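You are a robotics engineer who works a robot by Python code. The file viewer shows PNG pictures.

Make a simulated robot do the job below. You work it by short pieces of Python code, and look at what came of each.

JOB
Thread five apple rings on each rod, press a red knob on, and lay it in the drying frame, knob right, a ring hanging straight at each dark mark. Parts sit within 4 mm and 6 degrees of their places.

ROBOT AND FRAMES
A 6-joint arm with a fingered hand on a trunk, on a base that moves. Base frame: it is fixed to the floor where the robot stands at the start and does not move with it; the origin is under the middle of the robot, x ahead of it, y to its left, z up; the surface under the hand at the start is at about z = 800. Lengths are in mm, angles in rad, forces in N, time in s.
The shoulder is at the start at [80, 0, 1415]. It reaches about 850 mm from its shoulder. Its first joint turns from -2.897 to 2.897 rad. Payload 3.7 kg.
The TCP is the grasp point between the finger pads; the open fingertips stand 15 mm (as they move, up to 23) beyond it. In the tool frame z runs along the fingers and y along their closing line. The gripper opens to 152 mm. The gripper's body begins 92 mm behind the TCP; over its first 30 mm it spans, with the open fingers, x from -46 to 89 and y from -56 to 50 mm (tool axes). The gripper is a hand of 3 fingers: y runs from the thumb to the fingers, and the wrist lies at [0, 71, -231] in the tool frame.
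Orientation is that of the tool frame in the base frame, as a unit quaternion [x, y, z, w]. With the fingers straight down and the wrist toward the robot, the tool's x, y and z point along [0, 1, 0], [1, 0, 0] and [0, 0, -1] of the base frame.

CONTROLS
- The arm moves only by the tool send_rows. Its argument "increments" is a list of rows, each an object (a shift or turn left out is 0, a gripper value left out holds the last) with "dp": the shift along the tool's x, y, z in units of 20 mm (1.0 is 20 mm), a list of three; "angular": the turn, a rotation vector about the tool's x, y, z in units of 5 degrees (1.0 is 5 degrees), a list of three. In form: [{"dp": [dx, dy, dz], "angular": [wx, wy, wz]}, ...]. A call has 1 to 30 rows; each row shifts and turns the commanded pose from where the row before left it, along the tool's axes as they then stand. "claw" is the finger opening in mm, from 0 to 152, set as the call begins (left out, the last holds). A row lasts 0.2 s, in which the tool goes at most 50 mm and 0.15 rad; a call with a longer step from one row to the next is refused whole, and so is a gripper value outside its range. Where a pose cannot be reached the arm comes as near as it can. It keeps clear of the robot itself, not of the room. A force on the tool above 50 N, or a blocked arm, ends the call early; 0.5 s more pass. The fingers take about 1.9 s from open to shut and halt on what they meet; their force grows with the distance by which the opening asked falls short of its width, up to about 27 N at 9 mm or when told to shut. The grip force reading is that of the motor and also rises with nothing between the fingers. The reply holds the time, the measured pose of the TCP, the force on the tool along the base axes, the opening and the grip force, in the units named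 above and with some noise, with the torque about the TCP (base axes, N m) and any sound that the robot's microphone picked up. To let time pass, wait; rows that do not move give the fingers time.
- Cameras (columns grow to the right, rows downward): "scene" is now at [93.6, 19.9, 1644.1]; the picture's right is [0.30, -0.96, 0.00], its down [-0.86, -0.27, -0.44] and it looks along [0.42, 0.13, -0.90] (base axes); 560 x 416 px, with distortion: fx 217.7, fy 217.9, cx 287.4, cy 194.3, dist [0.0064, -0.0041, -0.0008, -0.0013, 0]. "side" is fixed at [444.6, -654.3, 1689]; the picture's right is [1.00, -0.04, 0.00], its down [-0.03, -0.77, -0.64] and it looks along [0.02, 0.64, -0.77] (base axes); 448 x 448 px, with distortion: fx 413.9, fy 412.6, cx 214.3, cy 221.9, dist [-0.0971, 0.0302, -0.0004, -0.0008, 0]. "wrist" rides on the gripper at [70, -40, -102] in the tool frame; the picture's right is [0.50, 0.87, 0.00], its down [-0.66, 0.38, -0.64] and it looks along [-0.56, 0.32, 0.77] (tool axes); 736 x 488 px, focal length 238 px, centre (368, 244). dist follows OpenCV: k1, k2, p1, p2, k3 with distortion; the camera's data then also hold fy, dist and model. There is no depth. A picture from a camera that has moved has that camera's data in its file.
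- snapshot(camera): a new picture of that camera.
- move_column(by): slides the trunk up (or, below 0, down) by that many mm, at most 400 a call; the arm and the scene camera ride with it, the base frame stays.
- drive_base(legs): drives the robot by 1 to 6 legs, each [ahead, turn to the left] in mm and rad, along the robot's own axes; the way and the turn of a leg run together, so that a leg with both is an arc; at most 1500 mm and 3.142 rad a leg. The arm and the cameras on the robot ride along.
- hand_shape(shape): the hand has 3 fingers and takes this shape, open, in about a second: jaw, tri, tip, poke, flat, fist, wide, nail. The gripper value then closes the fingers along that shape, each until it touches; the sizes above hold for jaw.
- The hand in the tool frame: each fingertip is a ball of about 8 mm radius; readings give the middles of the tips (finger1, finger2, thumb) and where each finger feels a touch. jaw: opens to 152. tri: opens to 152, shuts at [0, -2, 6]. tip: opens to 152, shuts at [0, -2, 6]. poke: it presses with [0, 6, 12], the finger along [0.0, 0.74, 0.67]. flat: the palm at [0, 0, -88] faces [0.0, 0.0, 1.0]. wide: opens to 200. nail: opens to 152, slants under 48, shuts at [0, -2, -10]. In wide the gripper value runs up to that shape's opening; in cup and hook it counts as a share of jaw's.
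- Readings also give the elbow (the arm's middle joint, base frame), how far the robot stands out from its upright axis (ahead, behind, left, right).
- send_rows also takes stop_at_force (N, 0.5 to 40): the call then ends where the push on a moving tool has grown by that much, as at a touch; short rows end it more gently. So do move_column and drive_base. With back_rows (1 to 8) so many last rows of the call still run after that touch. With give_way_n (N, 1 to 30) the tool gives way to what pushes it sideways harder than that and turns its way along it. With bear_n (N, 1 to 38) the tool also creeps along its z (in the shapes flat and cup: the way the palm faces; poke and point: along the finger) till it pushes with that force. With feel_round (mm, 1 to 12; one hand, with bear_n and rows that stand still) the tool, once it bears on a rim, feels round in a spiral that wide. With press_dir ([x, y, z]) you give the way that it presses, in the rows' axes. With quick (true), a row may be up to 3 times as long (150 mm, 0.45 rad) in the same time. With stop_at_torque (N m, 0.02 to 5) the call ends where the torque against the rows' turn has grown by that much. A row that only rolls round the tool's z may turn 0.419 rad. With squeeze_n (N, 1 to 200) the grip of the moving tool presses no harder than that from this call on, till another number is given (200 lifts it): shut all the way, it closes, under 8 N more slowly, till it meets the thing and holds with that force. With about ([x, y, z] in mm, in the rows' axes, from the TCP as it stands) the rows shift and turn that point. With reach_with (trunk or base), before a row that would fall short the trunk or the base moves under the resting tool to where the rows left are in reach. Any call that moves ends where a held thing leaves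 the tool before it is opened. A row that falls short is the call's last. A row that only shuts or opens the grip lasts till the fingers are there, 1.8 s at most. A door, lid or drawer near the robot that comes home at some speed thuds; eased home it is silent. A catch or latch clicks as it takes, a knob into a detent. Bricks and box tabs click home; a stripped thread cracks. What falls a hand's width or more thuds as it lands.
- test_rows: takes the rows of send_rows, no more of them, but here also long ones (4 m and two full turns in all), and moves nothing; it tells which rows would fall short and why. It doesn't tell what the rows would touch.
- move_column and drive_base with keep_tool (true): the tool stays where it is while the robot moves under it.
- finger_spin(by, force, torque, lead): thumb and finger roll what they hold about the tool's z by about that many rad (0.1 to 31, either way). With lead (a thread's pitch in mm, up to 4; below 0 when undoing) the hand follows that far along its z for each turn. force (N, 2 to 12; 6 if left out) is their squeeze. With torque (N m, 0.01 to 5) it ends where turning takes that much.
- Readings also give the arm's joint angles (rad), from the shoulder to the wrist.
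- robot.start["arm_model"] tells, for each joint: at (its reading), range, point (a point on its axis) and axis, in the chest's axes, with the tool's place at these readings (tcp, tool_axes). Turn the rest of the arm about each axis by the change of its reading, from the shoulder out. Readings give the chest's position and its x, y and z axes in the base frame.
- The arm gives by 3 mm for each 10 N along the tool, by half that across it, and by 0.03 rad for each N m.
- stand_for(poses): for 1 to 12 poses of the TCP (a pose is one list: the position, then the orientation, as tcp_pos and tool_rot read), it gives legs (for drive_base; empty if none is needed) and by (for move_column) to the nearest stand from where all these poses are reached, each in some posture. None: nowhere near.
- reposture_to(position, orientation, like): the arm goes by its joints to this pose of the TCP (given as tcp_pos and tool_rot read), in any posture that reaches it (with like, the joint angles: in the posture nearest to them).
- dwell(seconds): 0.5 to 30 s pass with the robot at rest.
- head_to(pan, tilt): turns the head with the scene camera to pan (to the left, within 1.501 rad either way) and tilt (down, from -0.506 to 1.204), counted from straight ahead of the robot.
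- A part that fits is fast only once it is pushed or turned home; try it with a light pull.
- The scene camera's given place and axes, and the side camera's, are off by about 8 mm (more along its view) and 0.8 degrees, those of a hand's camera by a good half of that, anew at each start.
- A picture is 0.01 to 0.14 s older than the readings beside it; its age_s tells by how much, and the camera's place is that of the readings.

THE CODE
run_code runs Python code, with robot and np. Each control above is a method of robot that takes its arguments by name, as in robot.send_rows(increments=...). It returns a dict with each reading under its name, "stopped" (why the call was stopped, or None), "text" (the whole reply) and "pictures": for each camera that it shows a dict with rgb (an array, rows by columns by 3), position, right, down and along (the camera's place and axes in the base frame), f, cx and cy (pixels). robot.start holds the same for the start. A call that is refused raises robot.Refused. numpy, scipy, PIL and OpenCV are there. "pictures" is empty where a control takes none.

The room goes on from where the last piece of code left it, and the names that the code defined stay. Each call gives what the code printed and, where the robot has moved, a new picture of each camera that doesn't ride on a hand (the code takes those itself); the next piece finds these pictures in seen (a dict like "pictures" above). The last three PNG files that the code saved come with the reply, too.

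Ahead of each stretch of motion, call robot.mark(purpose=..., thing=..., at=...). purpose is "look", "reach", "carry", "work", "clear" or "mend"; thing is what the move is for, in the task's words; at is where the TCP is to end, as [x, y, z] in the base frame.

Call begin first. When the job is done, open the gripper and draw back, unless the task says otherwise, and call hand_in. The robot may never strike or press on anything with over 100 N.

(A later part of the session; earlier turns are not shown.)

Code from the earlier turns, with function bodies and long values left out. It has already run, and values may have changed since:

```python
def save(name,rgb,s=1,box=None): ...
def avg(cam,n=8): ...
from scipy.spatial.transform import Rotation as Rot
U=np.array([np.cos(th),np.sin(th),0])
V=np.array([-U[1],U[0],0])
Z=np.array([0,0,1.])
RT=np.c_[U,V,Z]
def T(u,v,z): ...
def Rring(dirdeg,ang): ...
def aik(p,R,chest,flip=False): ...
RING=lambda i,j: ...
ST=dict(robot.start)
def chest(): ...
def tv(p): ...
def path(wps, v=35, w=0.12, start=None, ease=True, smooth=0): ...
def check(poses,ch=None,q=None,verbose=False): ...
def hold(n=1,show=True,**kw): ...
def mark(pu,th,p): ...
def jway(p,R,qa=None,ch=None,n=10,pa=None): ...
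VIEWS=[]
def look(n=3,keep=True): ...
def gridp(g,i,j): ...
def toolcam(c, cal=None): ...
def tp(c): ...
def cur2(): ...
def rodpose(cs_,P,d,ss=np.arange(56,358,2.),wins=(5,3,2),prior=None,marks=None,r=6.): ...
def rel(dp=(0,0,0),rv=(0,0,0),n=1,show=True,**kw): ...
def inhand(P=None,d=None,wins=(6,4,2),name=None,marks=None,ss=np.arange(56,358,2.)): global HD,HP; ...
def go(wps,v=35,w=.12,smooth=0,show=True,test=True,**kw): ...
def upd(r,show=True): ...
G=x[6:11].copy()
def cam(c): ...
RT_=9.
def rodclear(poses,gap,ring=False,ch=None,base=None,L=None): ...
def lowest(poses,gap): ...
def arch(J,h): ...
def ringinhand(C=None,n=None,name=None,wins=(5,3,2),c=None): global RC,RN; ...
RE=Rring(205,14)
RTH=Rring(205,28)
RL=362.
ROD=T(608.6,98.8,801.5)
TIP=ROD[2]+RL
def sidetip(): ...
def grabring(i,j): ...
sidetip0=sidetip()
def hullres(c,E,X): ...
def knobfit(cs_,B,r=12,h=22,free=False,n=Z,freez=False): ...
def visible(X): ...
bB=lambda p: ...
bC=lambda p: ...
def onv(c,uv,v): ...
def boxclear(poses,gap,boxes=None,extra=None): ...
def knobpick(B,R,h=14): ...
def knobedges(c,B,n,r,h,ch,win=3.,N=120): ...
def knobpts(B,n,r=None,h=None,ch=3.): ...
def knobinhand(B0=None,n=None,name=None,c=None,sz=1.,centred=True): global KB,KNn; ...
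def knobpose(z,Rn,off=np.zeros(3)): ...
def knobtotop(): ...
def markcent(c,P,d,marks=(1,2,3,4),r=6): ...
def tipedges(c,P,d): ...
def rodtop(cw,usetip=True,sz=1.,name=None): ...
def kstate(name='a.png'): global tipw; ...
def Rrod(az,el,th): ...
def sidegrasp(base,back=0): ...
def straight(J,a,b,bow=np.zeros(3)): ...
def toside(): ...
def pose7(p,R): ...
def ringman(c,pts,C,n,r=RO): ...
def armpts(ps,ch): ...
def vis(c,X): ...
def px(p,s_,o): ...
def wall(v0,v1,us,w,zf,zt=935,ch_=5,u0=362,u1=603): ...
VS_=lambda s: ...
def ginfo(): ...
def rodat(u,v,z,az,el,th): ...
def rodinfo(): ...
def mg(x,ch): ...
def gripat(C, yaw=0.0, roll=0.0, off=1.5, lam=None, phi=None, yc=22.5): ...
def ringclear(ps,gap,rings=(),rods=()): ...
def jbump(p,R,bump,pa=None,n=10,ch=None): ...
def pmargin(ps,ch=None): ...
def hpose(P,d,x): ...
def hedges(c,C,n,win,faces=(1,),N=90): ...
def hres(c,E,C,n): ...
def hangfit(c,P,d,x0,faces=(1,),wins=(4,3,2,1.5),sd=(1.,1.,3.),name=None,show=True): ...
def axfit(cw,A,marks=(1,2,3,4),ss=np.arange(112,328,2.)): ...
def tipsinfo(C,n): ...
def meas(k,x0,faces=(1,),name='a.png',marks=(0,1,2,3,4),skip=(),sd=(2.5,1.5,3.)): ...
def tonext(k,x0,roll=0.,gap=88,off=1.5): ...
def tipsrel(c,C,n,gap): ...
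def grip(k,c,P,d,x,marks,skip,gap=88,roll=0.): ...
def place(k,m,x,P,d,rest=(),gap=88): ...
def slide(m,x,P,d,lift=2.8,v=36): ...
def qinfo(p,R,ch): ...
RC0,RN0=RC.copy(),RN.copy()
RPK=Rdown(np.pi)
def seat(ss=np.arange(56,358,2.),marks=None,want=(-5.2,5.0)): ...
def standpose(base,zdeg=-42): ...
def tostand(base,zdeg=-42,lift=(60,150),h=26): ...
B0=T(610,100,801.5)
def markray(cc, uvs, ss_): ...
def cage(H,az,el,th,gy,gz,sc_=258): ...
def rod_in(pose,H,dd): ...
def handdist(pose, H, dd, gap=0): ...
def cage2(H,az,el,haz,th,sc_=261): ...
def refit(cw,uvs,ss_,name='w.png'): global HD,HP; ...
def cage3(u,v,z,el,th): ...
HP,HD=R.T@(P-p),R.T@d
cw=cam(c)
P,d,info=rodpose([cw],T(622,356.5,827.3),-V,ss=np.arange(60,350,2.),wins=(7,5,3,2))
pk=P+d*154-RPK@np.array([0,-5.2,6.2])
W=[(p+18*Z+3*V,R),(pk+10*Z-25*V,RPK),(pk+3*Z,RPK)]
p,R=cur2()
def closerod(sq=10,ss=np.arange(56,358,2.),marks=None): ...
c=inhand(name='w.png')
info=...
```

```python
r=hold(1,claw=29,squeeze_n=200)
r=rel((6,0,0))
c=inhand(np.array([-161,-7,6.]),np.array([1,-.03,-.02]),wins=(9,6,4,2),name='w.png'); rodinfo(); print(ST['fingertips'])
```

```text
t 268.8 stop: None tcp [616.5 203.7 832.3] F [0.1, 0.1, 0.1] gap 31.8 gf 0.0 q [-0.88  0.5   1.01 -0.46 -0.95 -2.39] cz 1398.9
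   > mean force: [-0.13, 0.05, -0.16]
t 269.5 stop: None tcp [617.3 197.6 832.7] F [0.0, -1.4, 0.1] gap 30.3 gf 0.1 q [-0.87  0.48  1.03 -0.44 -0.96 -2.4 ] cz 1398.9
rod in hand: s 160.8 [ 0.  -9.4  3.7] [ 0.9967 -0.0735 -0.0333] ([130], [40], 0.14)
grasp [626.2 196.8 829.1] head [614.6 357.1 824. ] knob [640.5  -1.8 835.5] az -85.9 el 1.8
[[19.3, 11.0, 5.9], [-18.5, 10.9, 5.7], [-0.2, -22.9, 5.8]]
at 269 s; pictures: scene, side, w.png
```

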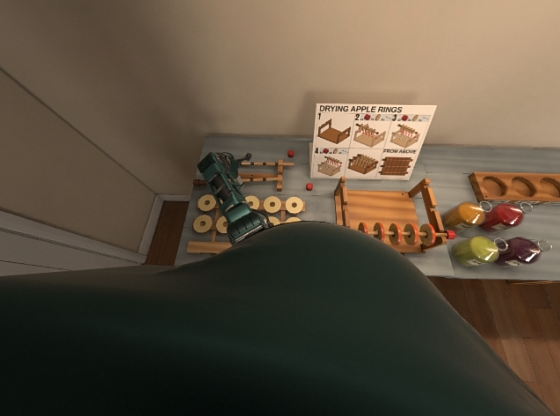

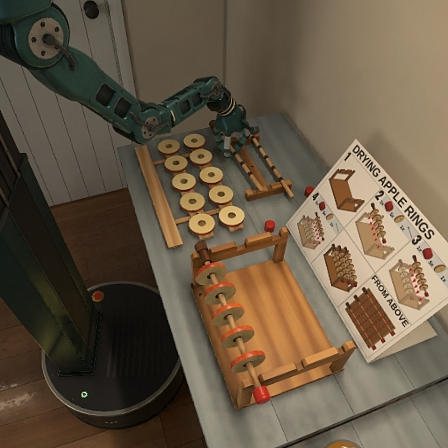

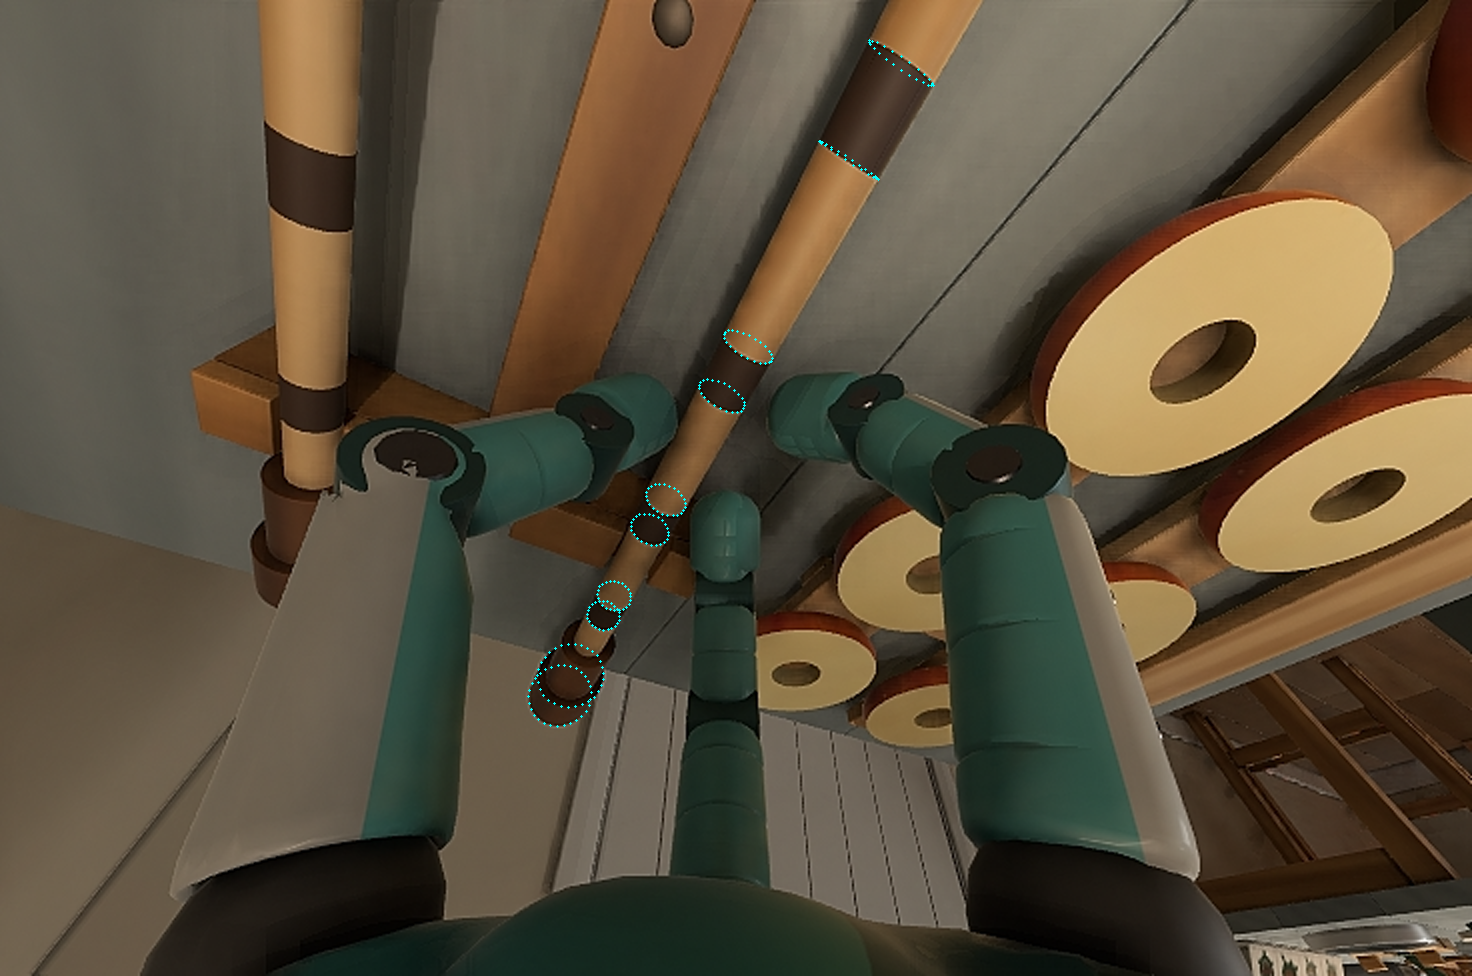

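```python
def align(want=(-4.8,6.3),ds=0.,ss=np.arange(56,358,2.),marks=None):
    s0,g,Q=ginfo(); dp=g+HD*ds-Q@np.array([0,want[0],want[1]]); rv=Rot.from_matrix(Q).as_rotvec()
    rel(dp,rv,n=1); return inhand(Q.T@(HP-dp),Q.T@HD,ss=ss,marks=marks)
c=align(ds=-2)
s0,g,Q=ginfo()
if abs(g[1]+4.8)>1.2 or abs(g[2]-6.4)>.6: c=align()
```

```text
t 270.0 stop: None tcp [620.5 198.3 834.9] F [-0.2, -0.5, -0.8] gap 30.3 gf 0.1 q [-0.87  0.51  1.01 -0.42 -0.93 -2.49] cz 1398.9
rod in hand: s 158.5 [ 0.  -4.6  5.8] [ 0.9999 -0.0064 -0.0079] ([136], [40], 0.13)
at 270 s; pictures: scene, side
```

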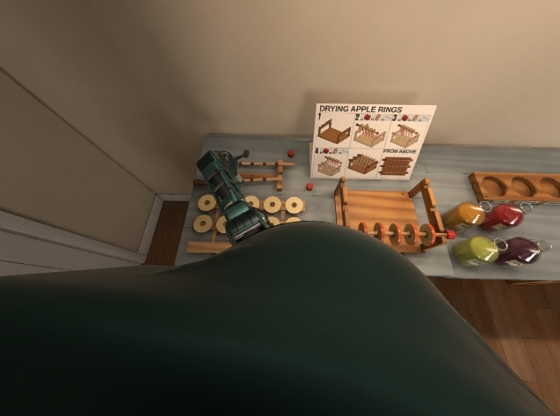

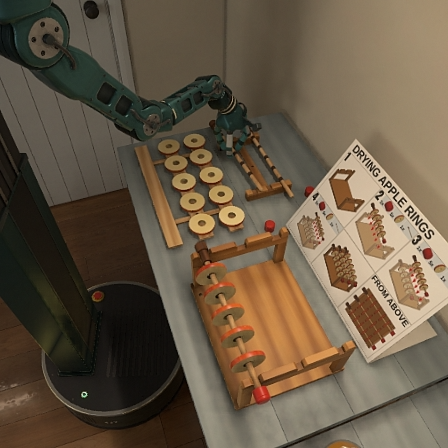

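```python
r=upd(robot.send_rows(increments=[{'dp':[0,0,-.8/20]},{}],claw=0,squeeze_n=2.5)); print(ST['fingertips'])
c=inhand()
```

```text
t 271.3 stop: None tcp [620.  199.9 836.1] F [-1.5, -0.5, 0.8] gap 15.2 gf 2.7 q [-0.87  0.51  1.01 -0.42 -0.94 -2.49] cz 1398.9
   > touch: [-, [-10.7, -1.1, 8.4], [-0.2, -13.4, 6.8]]
[[15.3, 9.4, 6.4], [-10.4, 5.9, 7.7], [0.3, -20.5, 6.5]]
rod in hand: s 157.3 [ 0.  -7.2  7.1] [ 0.9982 -0.0591 -0.004 ] ([113], [40], 0.14)
at 271 s; pictures: scene, side
```

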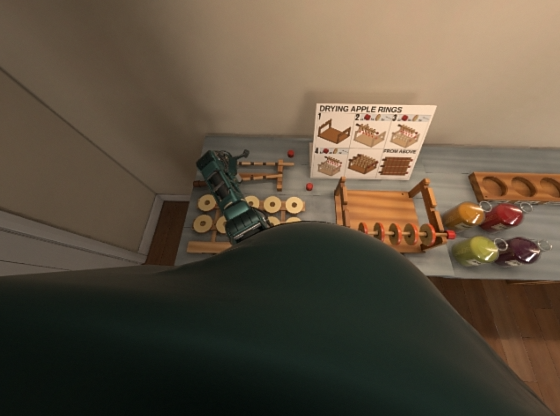

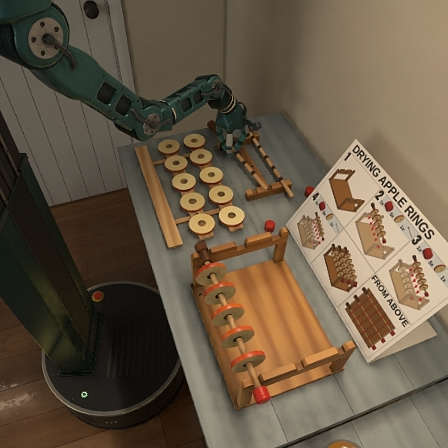

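```python
r=hold(1); print(ST['fingertips']); c=inhand()
t=ST['touch']
if all(a_ is not None for a_ in t):
    r=hold(2,squeeze_n=9); print(ST['fingertips']); c=inhand()
```

```text
t 271.6 stop: None tcp [620.2 199.6 835.6] F [-1.3, -0.4, 0.2] gap 15.1 gf 2.5 q [-0.87  0.51  1.01 -0.42 -0.94 -2.49] cz 1398.9
   > mean force: [-0.99, -0.07, 0.47]
   > touch: [-, [-9.5, -0.6, 7.3], [0.7, -14.3, 5.6]]
[[11.1, 7.3, 5.2], [-8.9, 5.1, 7.3], [0.0, -20.3, 7.4]]
rod in hand: s 157.0 [ 0.  -8.1  6.7] [ 0.9966 -0.0825 -0.0048] ([112], [38], 0.11)
at 272 s; pictures: scene, side
```

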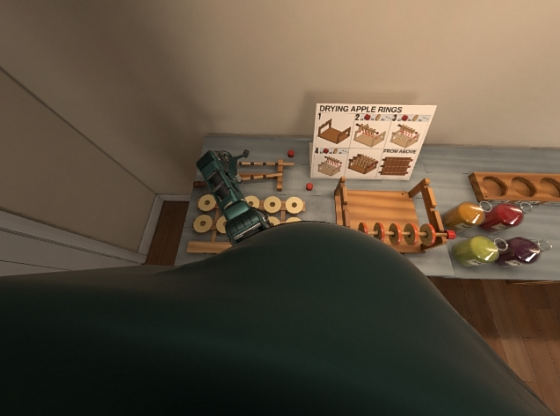

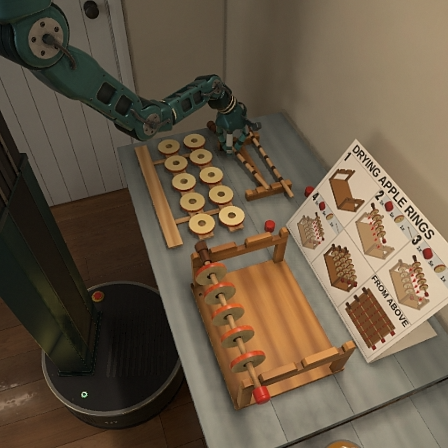

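```python
r=upd(robot.send_rows(increments=[{'dp':[0,3/20,0]},{},{}],squeeze_n=9)); print(ST['fingertips']); c=inhand(name='w.png')
```

```text
t 272.4 stop: None tcp [618.4 199.6 837.1] F [-0.5, 0.5, 0.8] gap 15.1 gf 8.7 q [-0.87  0.5   1.03 -0.42 -0.95 -2.49] cz 1398.9
   > mean force: [-0.54, -0.52, -0.56]
   > touch: [[3.6, 0.3, 3.2], [-6.1, -0.8, 5.5], [-0.2, -14.7, 5.6]]
[[7.0, 3.8, 3.1], [-7.5, 4.1, 4.6], [0.5, -19.4, 5.8]]
rod in hand: s 156.8 [ 0.  -8.2  5.7] [ 0.9987 -0.0352 -0.0365] ([102], [40], 0.12)
at 272 s; pictures: scene, side, w.png
```

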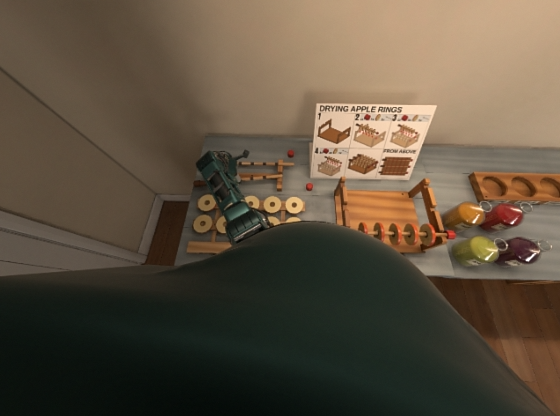

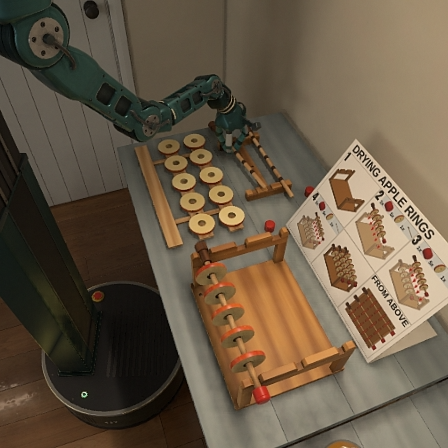

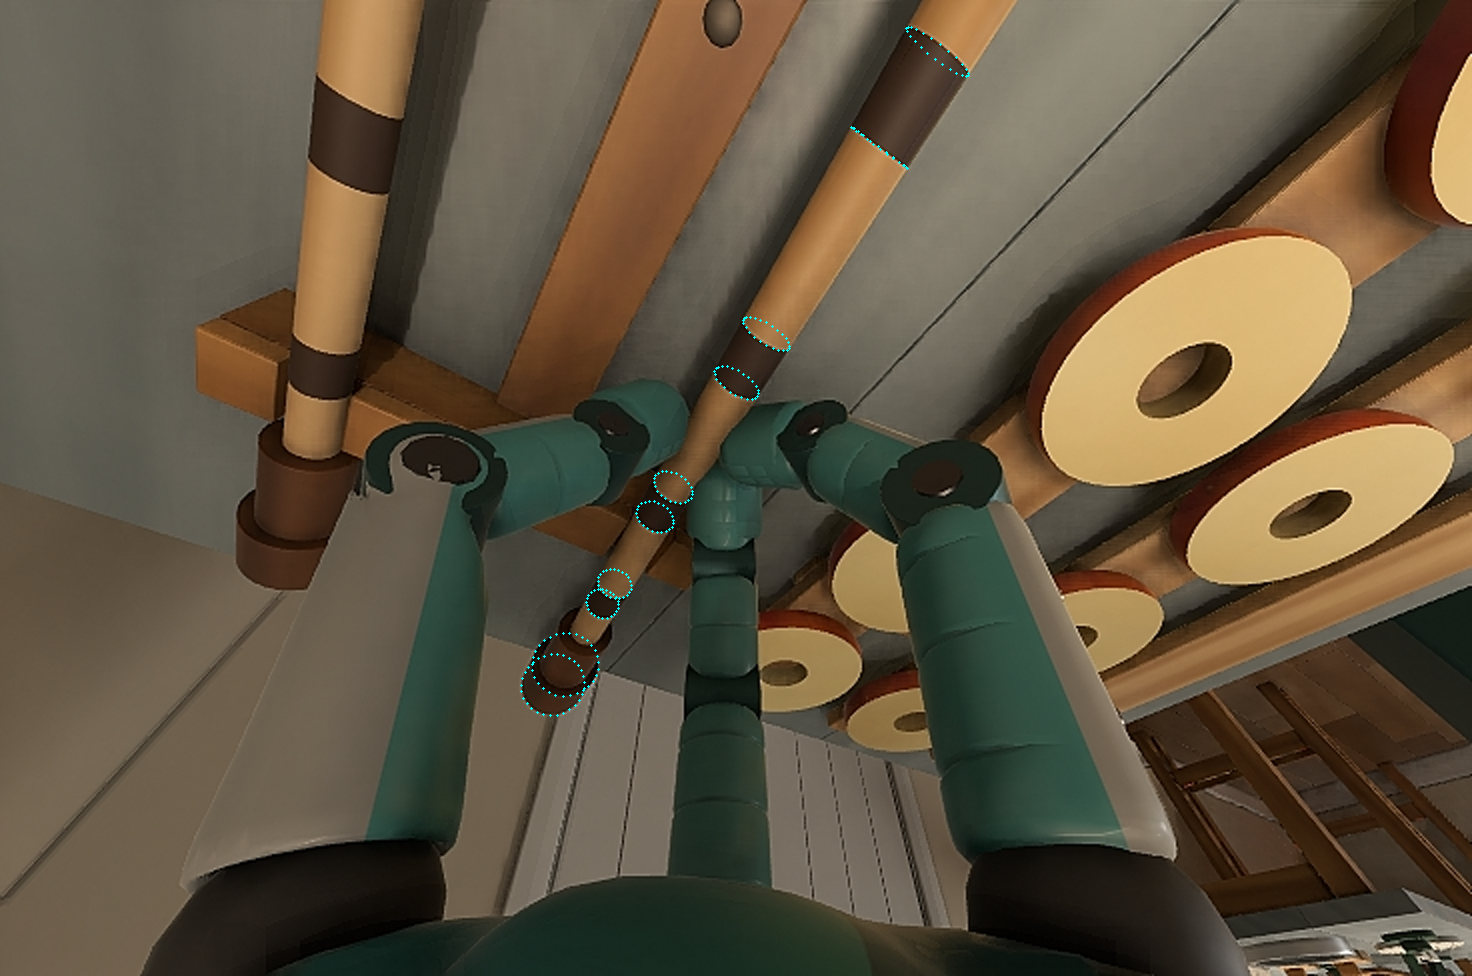

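```python
p,R=cur2(); mark('carry','second rod',standpose(B0,-38)[0])
r=go([(p+55*Z,R)],v=20); print(ST['fingertips']); c=inhand(wins=(9,6,4,2)); rodinfo()
```

```text
t 273.7 stop: None tcp [619.  199.5 890.6] F [-0.3, -0.3, -0.3] gap 14.8 gf 9.0 q [-0.87  0.48  1.26 -0.38 -1.15 -2.59] cz 1398.9
   > touch: [[3.6, 0.3, 3.6], [-5.0, -0.8, 6.4], [0.2, -12.9, 6.2]]
[[7.0, 3.8, 3.1], [-7.5, 4.1, 4.6], [0.5, -19.4, 5.8]]
rod in hand: s 156.8 [ 0.  -8.3  5.9] [ 0.9968 -0.0179 -0.0784] ([104], [40], 0.12)
grasp [626.9 199.8 885.5] head [613.1 355.2 869.1] knob [644.9  -1.4 906.8] az -84.9 el 6.0
at 274 s; pictures: scene, side
```

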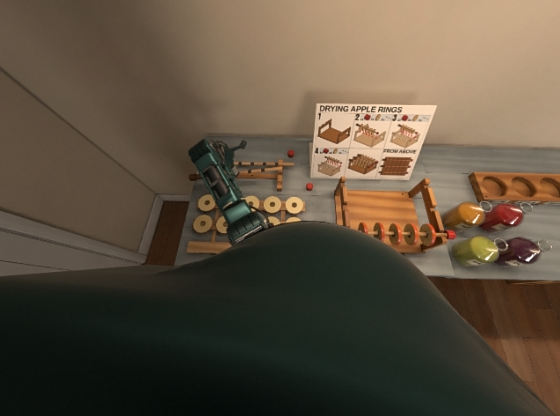

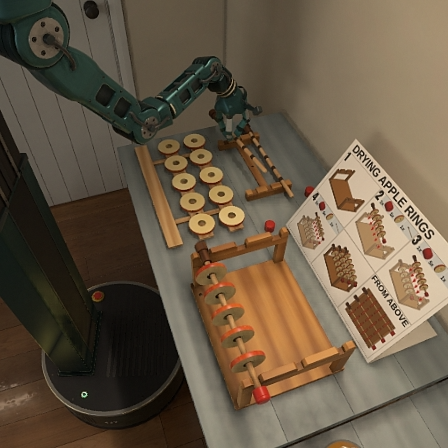

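```python
p,R=cur2(); w2=(p+75*Z-10*U-10*V,R)
for zd in (-50,-42,-34,-26): print(zd,qinfo(*standpose(B0+22*Z,zd),chest()),qinfo(*standpose(B0,zd),chest()))
best=max((-50,-42,-34,-26),key=lambda zd:qinfo(*standpose(B0+22*Z,zd),chest())[0]); ZD=best
W=[w2]+arch(jway(*standpose(B0+22*Z,ZD),qa=aik(*w2,chest()),pa=w2,n=10),30); ps=path(W,v=36,w=.12,smooth=1.2); check(ps)
hd_=np.array([tv(a_+B_@HP) for a_,B_ in ps]); print('head',hd_.round().astype(int).tolist()); print(pmargin(ps))
assert hd_[:,2].min()>820 and pmargin(ps)[0]>.03 and all(h_[2]>858 for h_ in hd_ if 225<h_[1]<280)
r=go(W,v=36,w=.12,smooth=1.2); print(ST['fingertips'])
c=inhand(name='w.png',wins=(9,6,4,2)); rodinfo()
```

```text
-50 (0.08, [-1.18, 0.22, 1.19, -1.6, -1.06, -2.92]) (0.2, [-1.18, 0.25, 1.06, -1.66, -1.07, -2.81])
-42 (0.04, [-1.15, 0.11, 1.34, -1.6, -0.9, -2.96]) (0.16, [-1.15, 0.13, 1.23, -1.68, -0.9, -2.84])
-34 (0.02, [-1.11, 0.01, 1.46, -1.61, -0.72, -2.98]) (0.15, [-1.11, 0.03, 1.35, -1.71, -0.72, -2.85])
-26 (0.02, [-1.04, -0.08, 1.56, -1.63, -0.51, -2.98]) (0.2, [-1.04, -0.06, 1.45, -1.79, -0.52, -2.8])
rows 17 margin 0.05 jump 0.12 end [-1.18  0.22  1.19 -1.6  -1.06 -2.92]
head [[611, 353, 885], [607, 347, 915], [604, 337, 926], [603, 320, 918], [602, 299, 899], [602, 277, 884], [601, 255, 870], [601, 233, 859], [600, 211, 850], [601, 191, 842], [601, 172, 836], [602, 155, 830], [604, 139, 827], [605, 125, 824], [607, 114, 823], [609, 104, 823], [610, 100, 824]]
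(0.05, 0.12)
t 277.6 stop: None tcp [600.2  98.6 980.4] F [0.5, -0.2, -0.3] gap 13.2 gf 9.0 q [-1.17  0.22  1.21 -1.59 -1.05 -2.94] cz 1398.9
   > touch: [[3.2, 0.5, 4.2], [-5.2, -1.4, 5.6], [0.5, -13.5, 5.9]]
[[7.0, 3.8, 3.1], [-6.0, 4.0, 5.7], [-0.6, -19.9, 6.7]]
rod in hand: s 157.0 [ 0.  -8.3  6.4] [ 0.998  -0.0078 -0.0624] ([95], [28], 0.16)
grasp [610.5  99.6 981.1] head [609.3 102.1 824.2] knob [ 612.1   96.3 1184.1] az -64.4 el 89.0
at 278 s; pictures: scene, side, w.png
```

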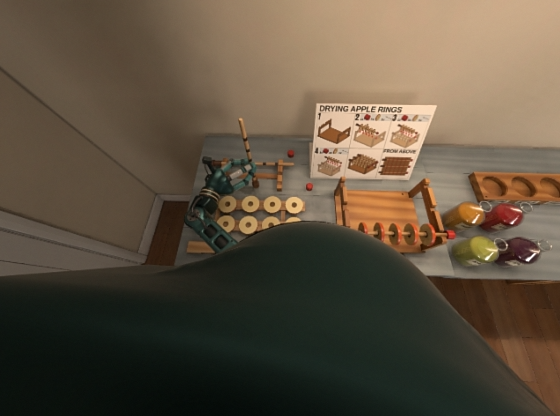

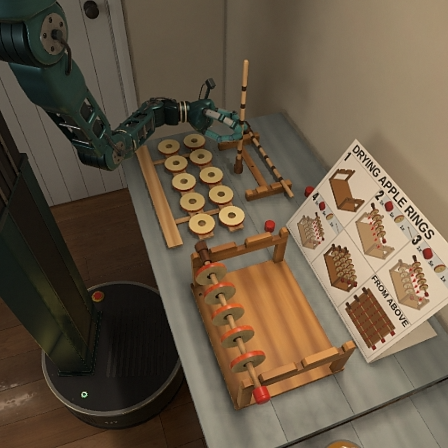

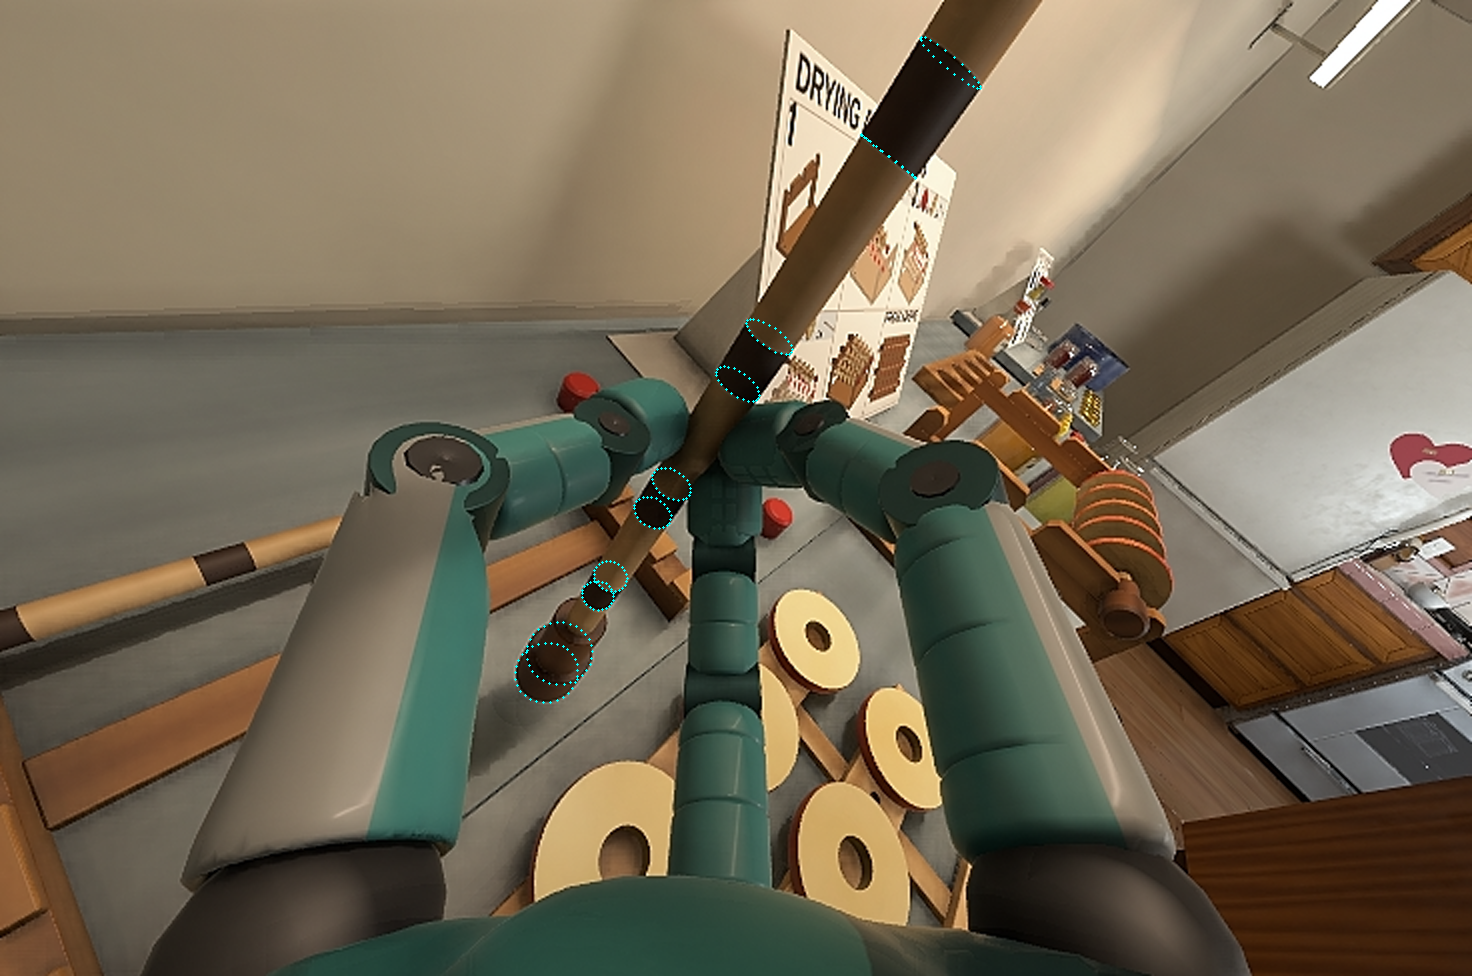

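```python
r=go([standpose(B0+2.5*Z,ZD)],v=10); c=inhand(); rodinfo()
p,R=cur2(); hz=(p+R@HP)[2]; r=rel(R.T@(-Z*(hz-801.5+1.2)),n=2,stop_at_force=2)
r=hold(2,squeeze_n=2); c=inhand(); rodinfo()
```

```text
t 278.9 stop: None tcp [600.   99.7 962. ] F [-0.1, 0.1, 0.2] gap 13.2 gf 8.9 q [-1.17  0.24  1.07 -1.67 -1.06 -2.82] cz 1398.9
   > touch: [[4.0, 0.1, 4.1], [-5.5, -1.5, 5.6], [-0.3, -14.8, 6.0]]
rod in hand: s 157.0 [ 0.  -8.3  6.4] [ 0.9981 -0.008  -0.0603] ([93], [27], 0.16)
grasp [610.2 100.5 961.8] head [610.3 101.6 804.9] knob [ 609.9   99.  1164.9] az -99.8 el 89.6
t 279.6 stop: None tcp [599.   99.2 957.4] F [0.3, -0.6, 0.6] gap 13.1 gf 9.8 q [-1.18  0.25  1.04 -1.68 -1.07 -2.8 ] cz 1398.9
   > touch: [[3.2, 0.1, 4.1], [-5.5, -1.0, 6.4], [0.1, -13.3, 5.7]]
t 280.4 stop: None tcp [598.8  99.  957.4] F [0.4, 0.7, 2.0] gap 15.0 gf 2.8 q [-1.18  0.25  1.04 -1.68 -1.07 -2.8 ] cz 1398.9
   > mean force: [0.06, 0.05, 1.21]
   > touch: [[6.2, -0.5, 4.9], [-5.9, -1.9, 6.0], [0.1, -13.7, 6.6]]
rod in hand: s 156.6 [ 0.  -8.4  6.3] [ 0.9982 -0.0065 -0.0596] ([91], [27], 0.16)
grasp [608.6  99.9 957.5] head [609.2  99.9 800.9] knob [ 608.    99.8 1160.9] az -177.1 el 89.8
at 280 s; pictures: scene, side
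```

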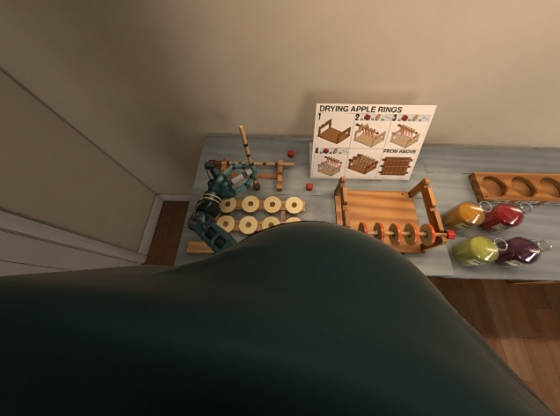

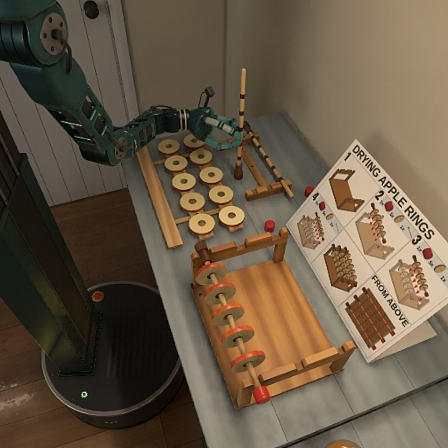

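```python
import inspect
s=avg('scene',3); save('s.png',s['rgb'],2); s=avg('side',3); save('d.png',s['rgb'],2); c=look(); save('w.png',c['rgb'],1.5)
```

```text
at 280 s; pictures: s.png, d.png, w.png
```

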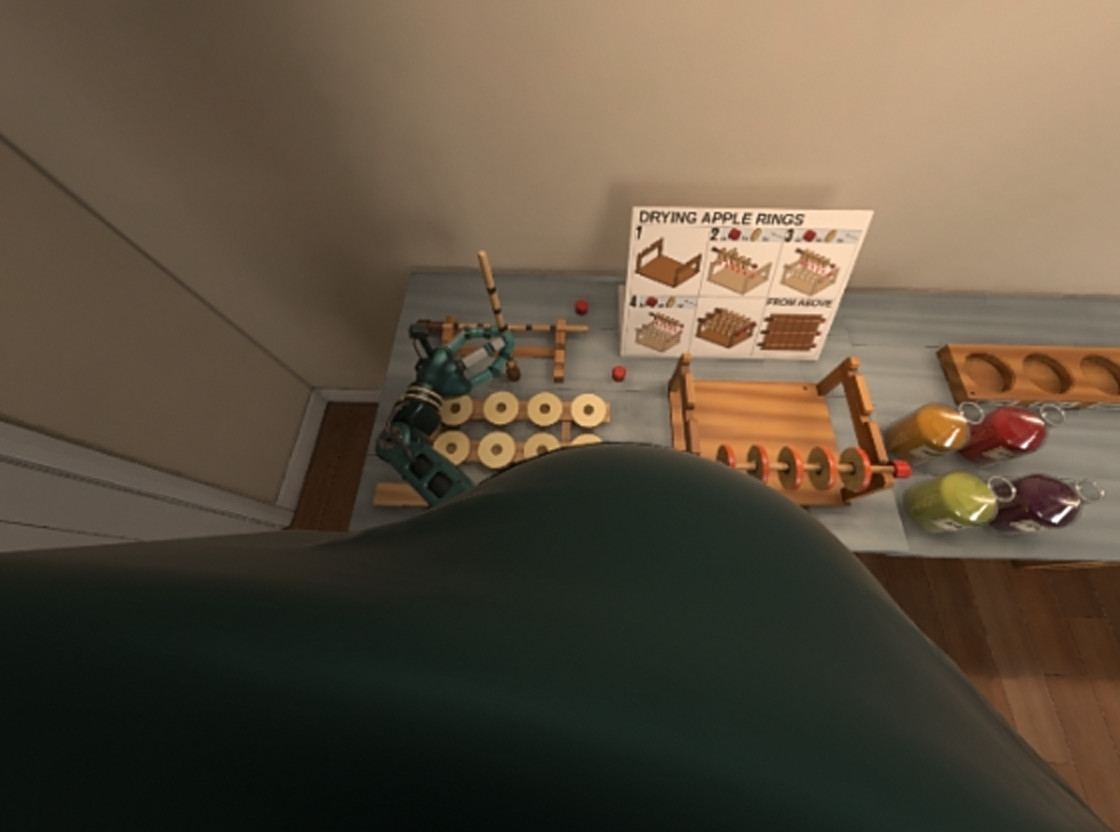

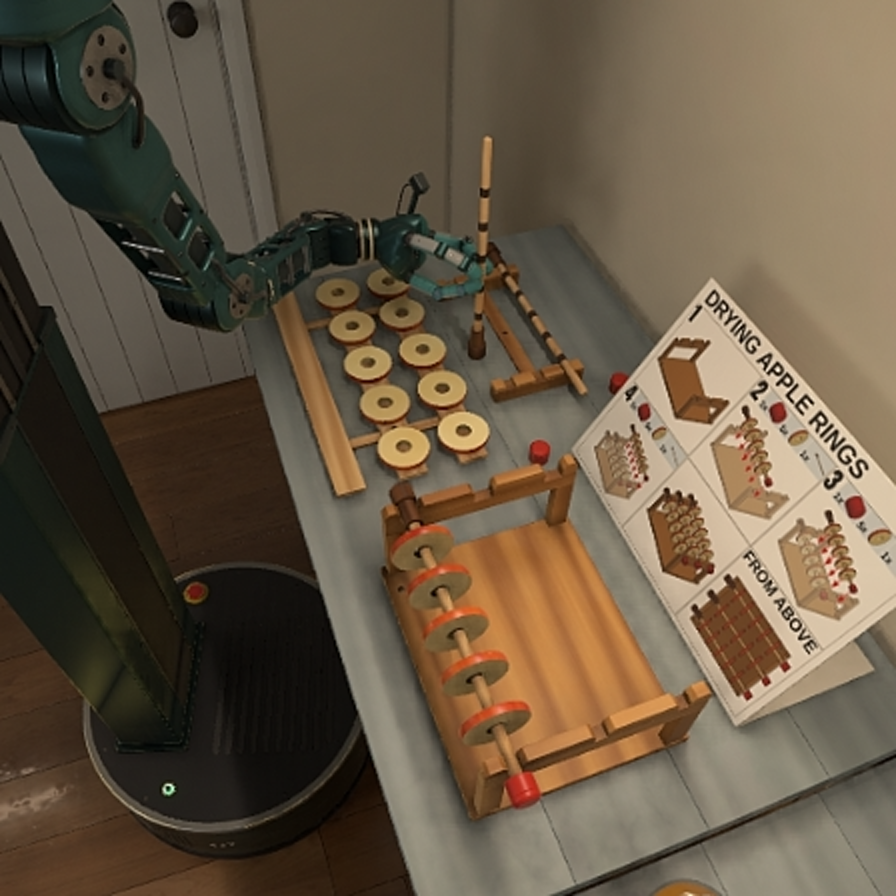

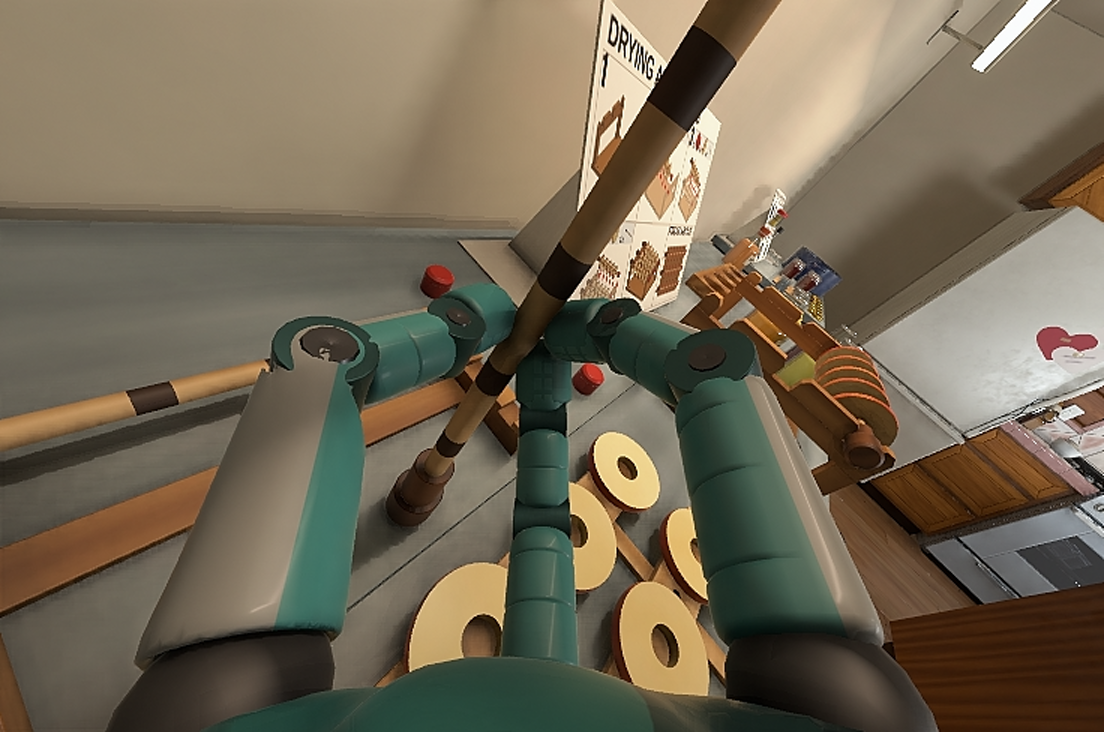

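```python
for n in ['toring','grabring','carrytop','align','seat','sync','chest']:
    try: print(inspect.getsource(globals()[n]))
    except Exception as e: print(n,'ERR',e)
print(tv(ROD),TIP,RL,sidetip0,RT_,RC,RN,RC0,RN0)
print({k:tv(v) for k,v in RING.items()} if isinstance(RING,dict) else tv(np.array(RING)))
print(RE@np.eye(3),RTH)
```

```text
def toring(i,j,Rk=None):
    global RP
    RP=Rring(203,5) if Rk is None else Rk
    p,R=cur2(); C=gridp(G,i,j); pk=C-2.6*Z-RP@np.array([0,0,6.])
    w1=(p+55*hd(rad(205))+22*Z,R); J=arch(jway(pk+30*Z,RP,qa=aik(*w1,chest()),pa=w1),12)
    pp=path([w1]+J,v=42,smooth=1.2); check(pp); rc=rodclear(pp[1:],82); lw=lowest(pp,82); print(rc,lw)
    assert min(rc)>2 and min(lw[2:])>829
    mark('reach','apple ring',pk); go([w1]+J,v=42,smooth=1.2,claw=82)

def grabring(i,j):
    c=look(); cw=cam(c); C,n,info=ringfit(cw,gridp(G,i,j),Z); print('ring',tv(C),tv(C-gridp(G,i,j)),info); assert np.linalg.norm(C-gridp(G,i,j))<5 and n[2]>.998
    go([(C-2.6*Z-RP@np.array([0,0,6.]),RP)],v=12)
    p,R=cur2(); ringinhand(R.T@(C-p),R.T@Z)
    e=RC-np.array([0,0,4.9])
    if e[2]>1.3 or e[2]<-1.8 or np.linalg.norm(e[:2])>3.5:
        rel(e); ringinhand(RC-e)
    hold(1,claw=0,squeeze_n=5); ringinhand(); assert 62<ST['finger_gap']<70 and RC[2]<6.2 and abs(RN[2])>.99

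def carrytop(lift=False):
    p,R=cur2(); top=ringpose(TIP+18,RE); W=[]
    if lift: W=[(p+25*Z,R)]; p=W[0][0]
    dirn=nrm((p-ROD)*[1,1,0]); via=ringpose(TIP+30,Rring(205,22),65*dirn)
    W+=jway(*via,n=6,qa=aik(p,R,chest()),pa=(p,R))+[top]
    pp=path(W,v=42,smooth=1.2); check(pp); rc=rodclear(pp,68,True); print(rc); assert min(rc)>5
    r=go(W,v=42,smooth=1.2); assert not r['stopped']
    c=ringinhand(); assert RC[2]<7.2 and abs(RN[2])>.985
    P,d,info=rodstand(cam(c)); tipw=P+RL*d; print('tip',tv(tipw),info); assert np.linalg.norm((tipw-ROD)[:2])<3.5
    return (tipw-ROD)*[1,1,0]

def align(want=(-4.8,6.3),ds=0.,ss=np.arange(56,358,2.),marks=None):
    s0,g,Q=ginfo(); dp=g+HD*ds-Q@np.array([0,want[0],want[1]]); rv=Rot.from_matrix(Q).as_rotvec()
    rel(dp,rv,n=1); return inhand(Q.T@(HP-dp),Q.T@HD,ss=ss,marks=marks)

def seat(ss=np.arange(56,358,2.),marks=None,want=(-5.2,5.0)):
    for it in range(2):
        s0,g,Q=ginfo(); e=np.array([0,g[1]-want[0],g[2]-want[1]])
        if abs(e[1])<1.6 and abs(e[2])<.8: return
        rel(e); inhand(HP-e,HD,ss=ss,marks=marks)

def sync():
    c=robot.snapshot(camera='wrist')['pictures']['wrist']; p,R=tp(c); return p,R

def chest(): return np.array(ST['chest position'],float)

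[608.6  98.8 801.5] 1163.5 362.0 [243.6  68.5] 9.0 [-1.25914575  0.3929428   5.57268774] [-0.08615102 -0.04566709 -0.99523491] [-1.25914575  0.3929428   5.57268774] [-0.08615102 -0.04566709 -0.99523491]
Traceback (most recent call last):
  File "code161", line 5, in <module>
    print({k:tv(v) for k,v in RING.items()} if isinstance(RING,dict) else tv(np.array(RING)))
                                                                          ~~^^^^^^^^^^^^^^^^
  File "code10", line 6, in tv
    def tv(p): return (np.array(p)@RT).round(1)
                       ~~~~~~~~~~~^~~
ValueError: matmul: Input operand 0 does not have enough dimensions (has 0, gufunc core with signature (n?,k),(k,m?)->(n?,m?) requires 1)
at 280 s; pictures: none, as the robot has not moved
```

```python
p,R=cur2(); mark('clear','second rod',p-55*R[:,2]); t0=sidetip()
r=hold(1,claw=40); print(t0,sidetip())
c=inhand(name='w.png'); p,R=tp(c); print(tv(p+R@HP),(R@HD)@RT)
```

```text
t 281.3 stop: None tcp [598.8  98.4 956.9] F [0.2, -0.3, 1.1] gap 40.2 gf 0.2 q [-1.18  0.25  1.04 -1.68 -1.07 -2.8 ] cz 1398.9
   > mean force: [-0.15, 0.11, 1.06]
[243.3  68.4] [243.6  68.2]
rod in hand: s 156.2 [ 0.  -8.5  6.4] [ 0.9983 -0.0057 -0.0587] ([103], [31], 0.15)
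[608.9 100.5 801.3] [-0.0030262 -0.0026549  0.9999919]
at 282 s; pictures: scene, side, w.png
```

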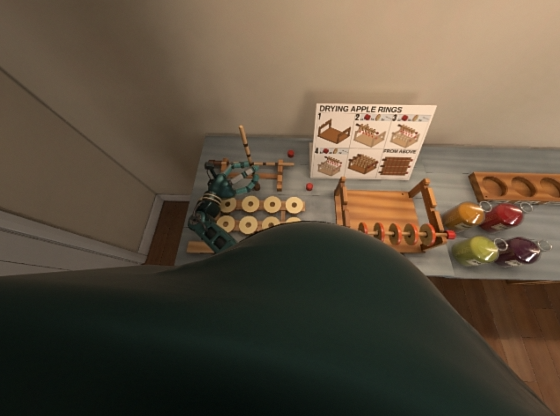

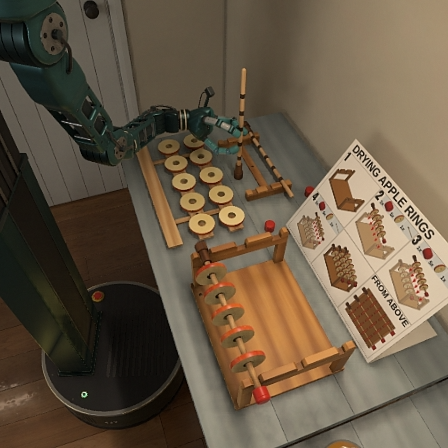

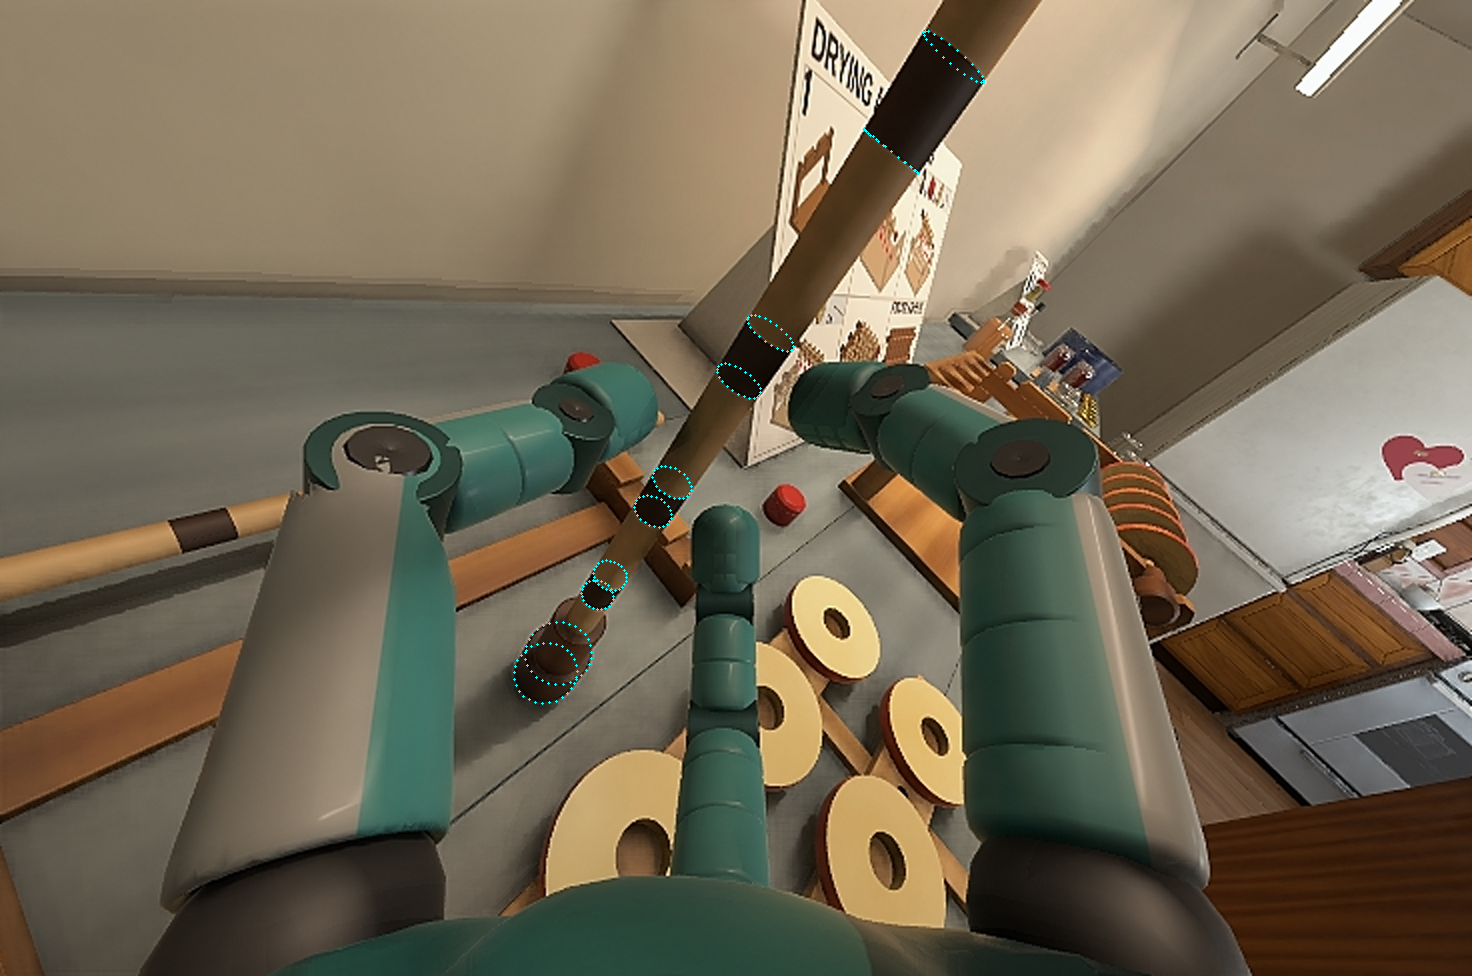

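```python
Pw_=p+R@(HP+156*HD); ROD=Pw_.copy(); ROD[2]=801.5; TIP=ROD[2]+RL; sidetip0=sidetip(); SC=None; print(tv(ROD),sidetip0)
print([[tv(gridp(G,i,j)).tolist() for j in range(5)] for i in (1,2)])
p,R=cur2(); RP=Rring(203,5)
ch0=chest()+[-100,0,0]
pa=(p-50*R[:,2]+[-100,0,0],R)
for j in range(5):
    C=gridp(G,1,j); pk=C-2.6*Z-RP@np.array([0,0,6.]); print(j,qinfo(pk,RP,ch0))
C=gridp(G,1,0); pk=C-2.6*Z-RP@np.array([0,0,6.])
J=arch(jway(pk+30*Z,RP,qa=aik(*pa,ch0),pa=pa,ch=ch0),30); pp=path(J,v=42,smooth=1.2,start=pa)
print(pmargin(pp,ch0),len(pp),rodclear(pp,82,ch=ch0),lowest(pp,82)); print([tv(a).round().astype(int).tolist() for a,_ in pp[::2]]); print(qinfo(*pa,ch0))
```

```text
[608.4 100.1 801.5] [243.4  68.3]
[[[441.3, 288.8, 822.3], [441.4, 202.3, 822.3], [441.5, 115.9, 822.3], [441.7, 29.5, 822.3], [441.8, -56.9, 822.3]], [[527.7, 288.9, 822.3], [527.9, 202.4, 822.3], [528.0, 116.0, 822.3], [528.1, 29.6, 822.3], [528.2, -56.8, 822.3]]]
0 (0.62, [-1.16, 0.51, 0.94, -0.75, -1.39, -1.48])
1 (0.61, [-1.01, 0.28, 1.32, -0.72, -1.4, -1.69])
2 (0.68, [-0.82, 0.12, 1.54, -0.67, -1.32, -1.88])
3 (0.81, [-0.57, 0.02, 1.66, -0.58, -1.2, -2.1])
4 (0.62, [-0.29, -0.02, 1.7, -0.43, -1.06, -2.38])
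(0.23, 0.09) 18 [116, 113, 111, 110, 111, 112, 115, 118, 123, 128, 134, 140, 146, 153, 160, 166, 172, 175] [894, 890, 885, 880, 875, 870, 865, 860, 855, 852, 848, 845, 843, 841, 841, 840, 837, 835]
[[470, 164, 957], [468, 161, 944], [464, 164, 931], [458, 172, 917], [453, 187, 903], [448, 206, 889], [444, 229, 876], [441, 255, 866], [441, 282, 857]]
(0.2, [-1.31, 0.29, 0.99, -1.64, -1.2, -2.8])
at 282 s; pictures: none, as the robot has not moved
```

```python
p,R=cur2(); r=go([(p-50*R[:,2],R)],v=25,claw=82,squeeze_n=200); print(sidetip())
C=gridp(G,1,0); pk=C-2.6*Z-RP@np.array([0,0,6.]); mark('reach','apple ring',pk)
r=upd(robot.drive_base(legs=[[-100,0]])); print(ST['robot x, y, heading'],chest(),sidetip())
J=arch(jway(pk+30*Z,RP),30); pp=path(J,v=42,smooth=1.2); check(pp); print(rodclear(pp,82),lowest(pp,82))
```

```text
t 283.3 stop: None tcp [568.6 138.2 959.1] F [0.0, -0.1, -0.7] gap 80.7 gf 0.1 q [-1.31  0.3   0.98 -1.65 -1.2  -2.79] cz 1398.9
[243.4  68.2]
t 284.6 stop: None tcp [476.4 165.1 957. ] F [-0.1, 0.6, -0.1] gap 80.7 gf 0.1 q [-1.31  0.3   0.98 -1.65 -1.19 -2.79] cz 1398.7
[-5.4, 0.9, -0.001] [ 8.0000e-01 -1.0000e-01  1.3987e+03] [243.4  68.2]
rows 18 margin 0.24 jump 0.09 end [-1.16  0.48  1.11 -0.74 -1.5  -1.57]
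[112, 109, 107, 106, 107, 108, 111, 115, 120, 125, 132, 138, 144, 151, 159, 165, 172, 175] [891, 888, 882, 877, 873, 868, 863, 858, 854, 851, 847, 845, 843, 841, 840, 840, 837, 835]
at 285 s; pictures: scene, side
```

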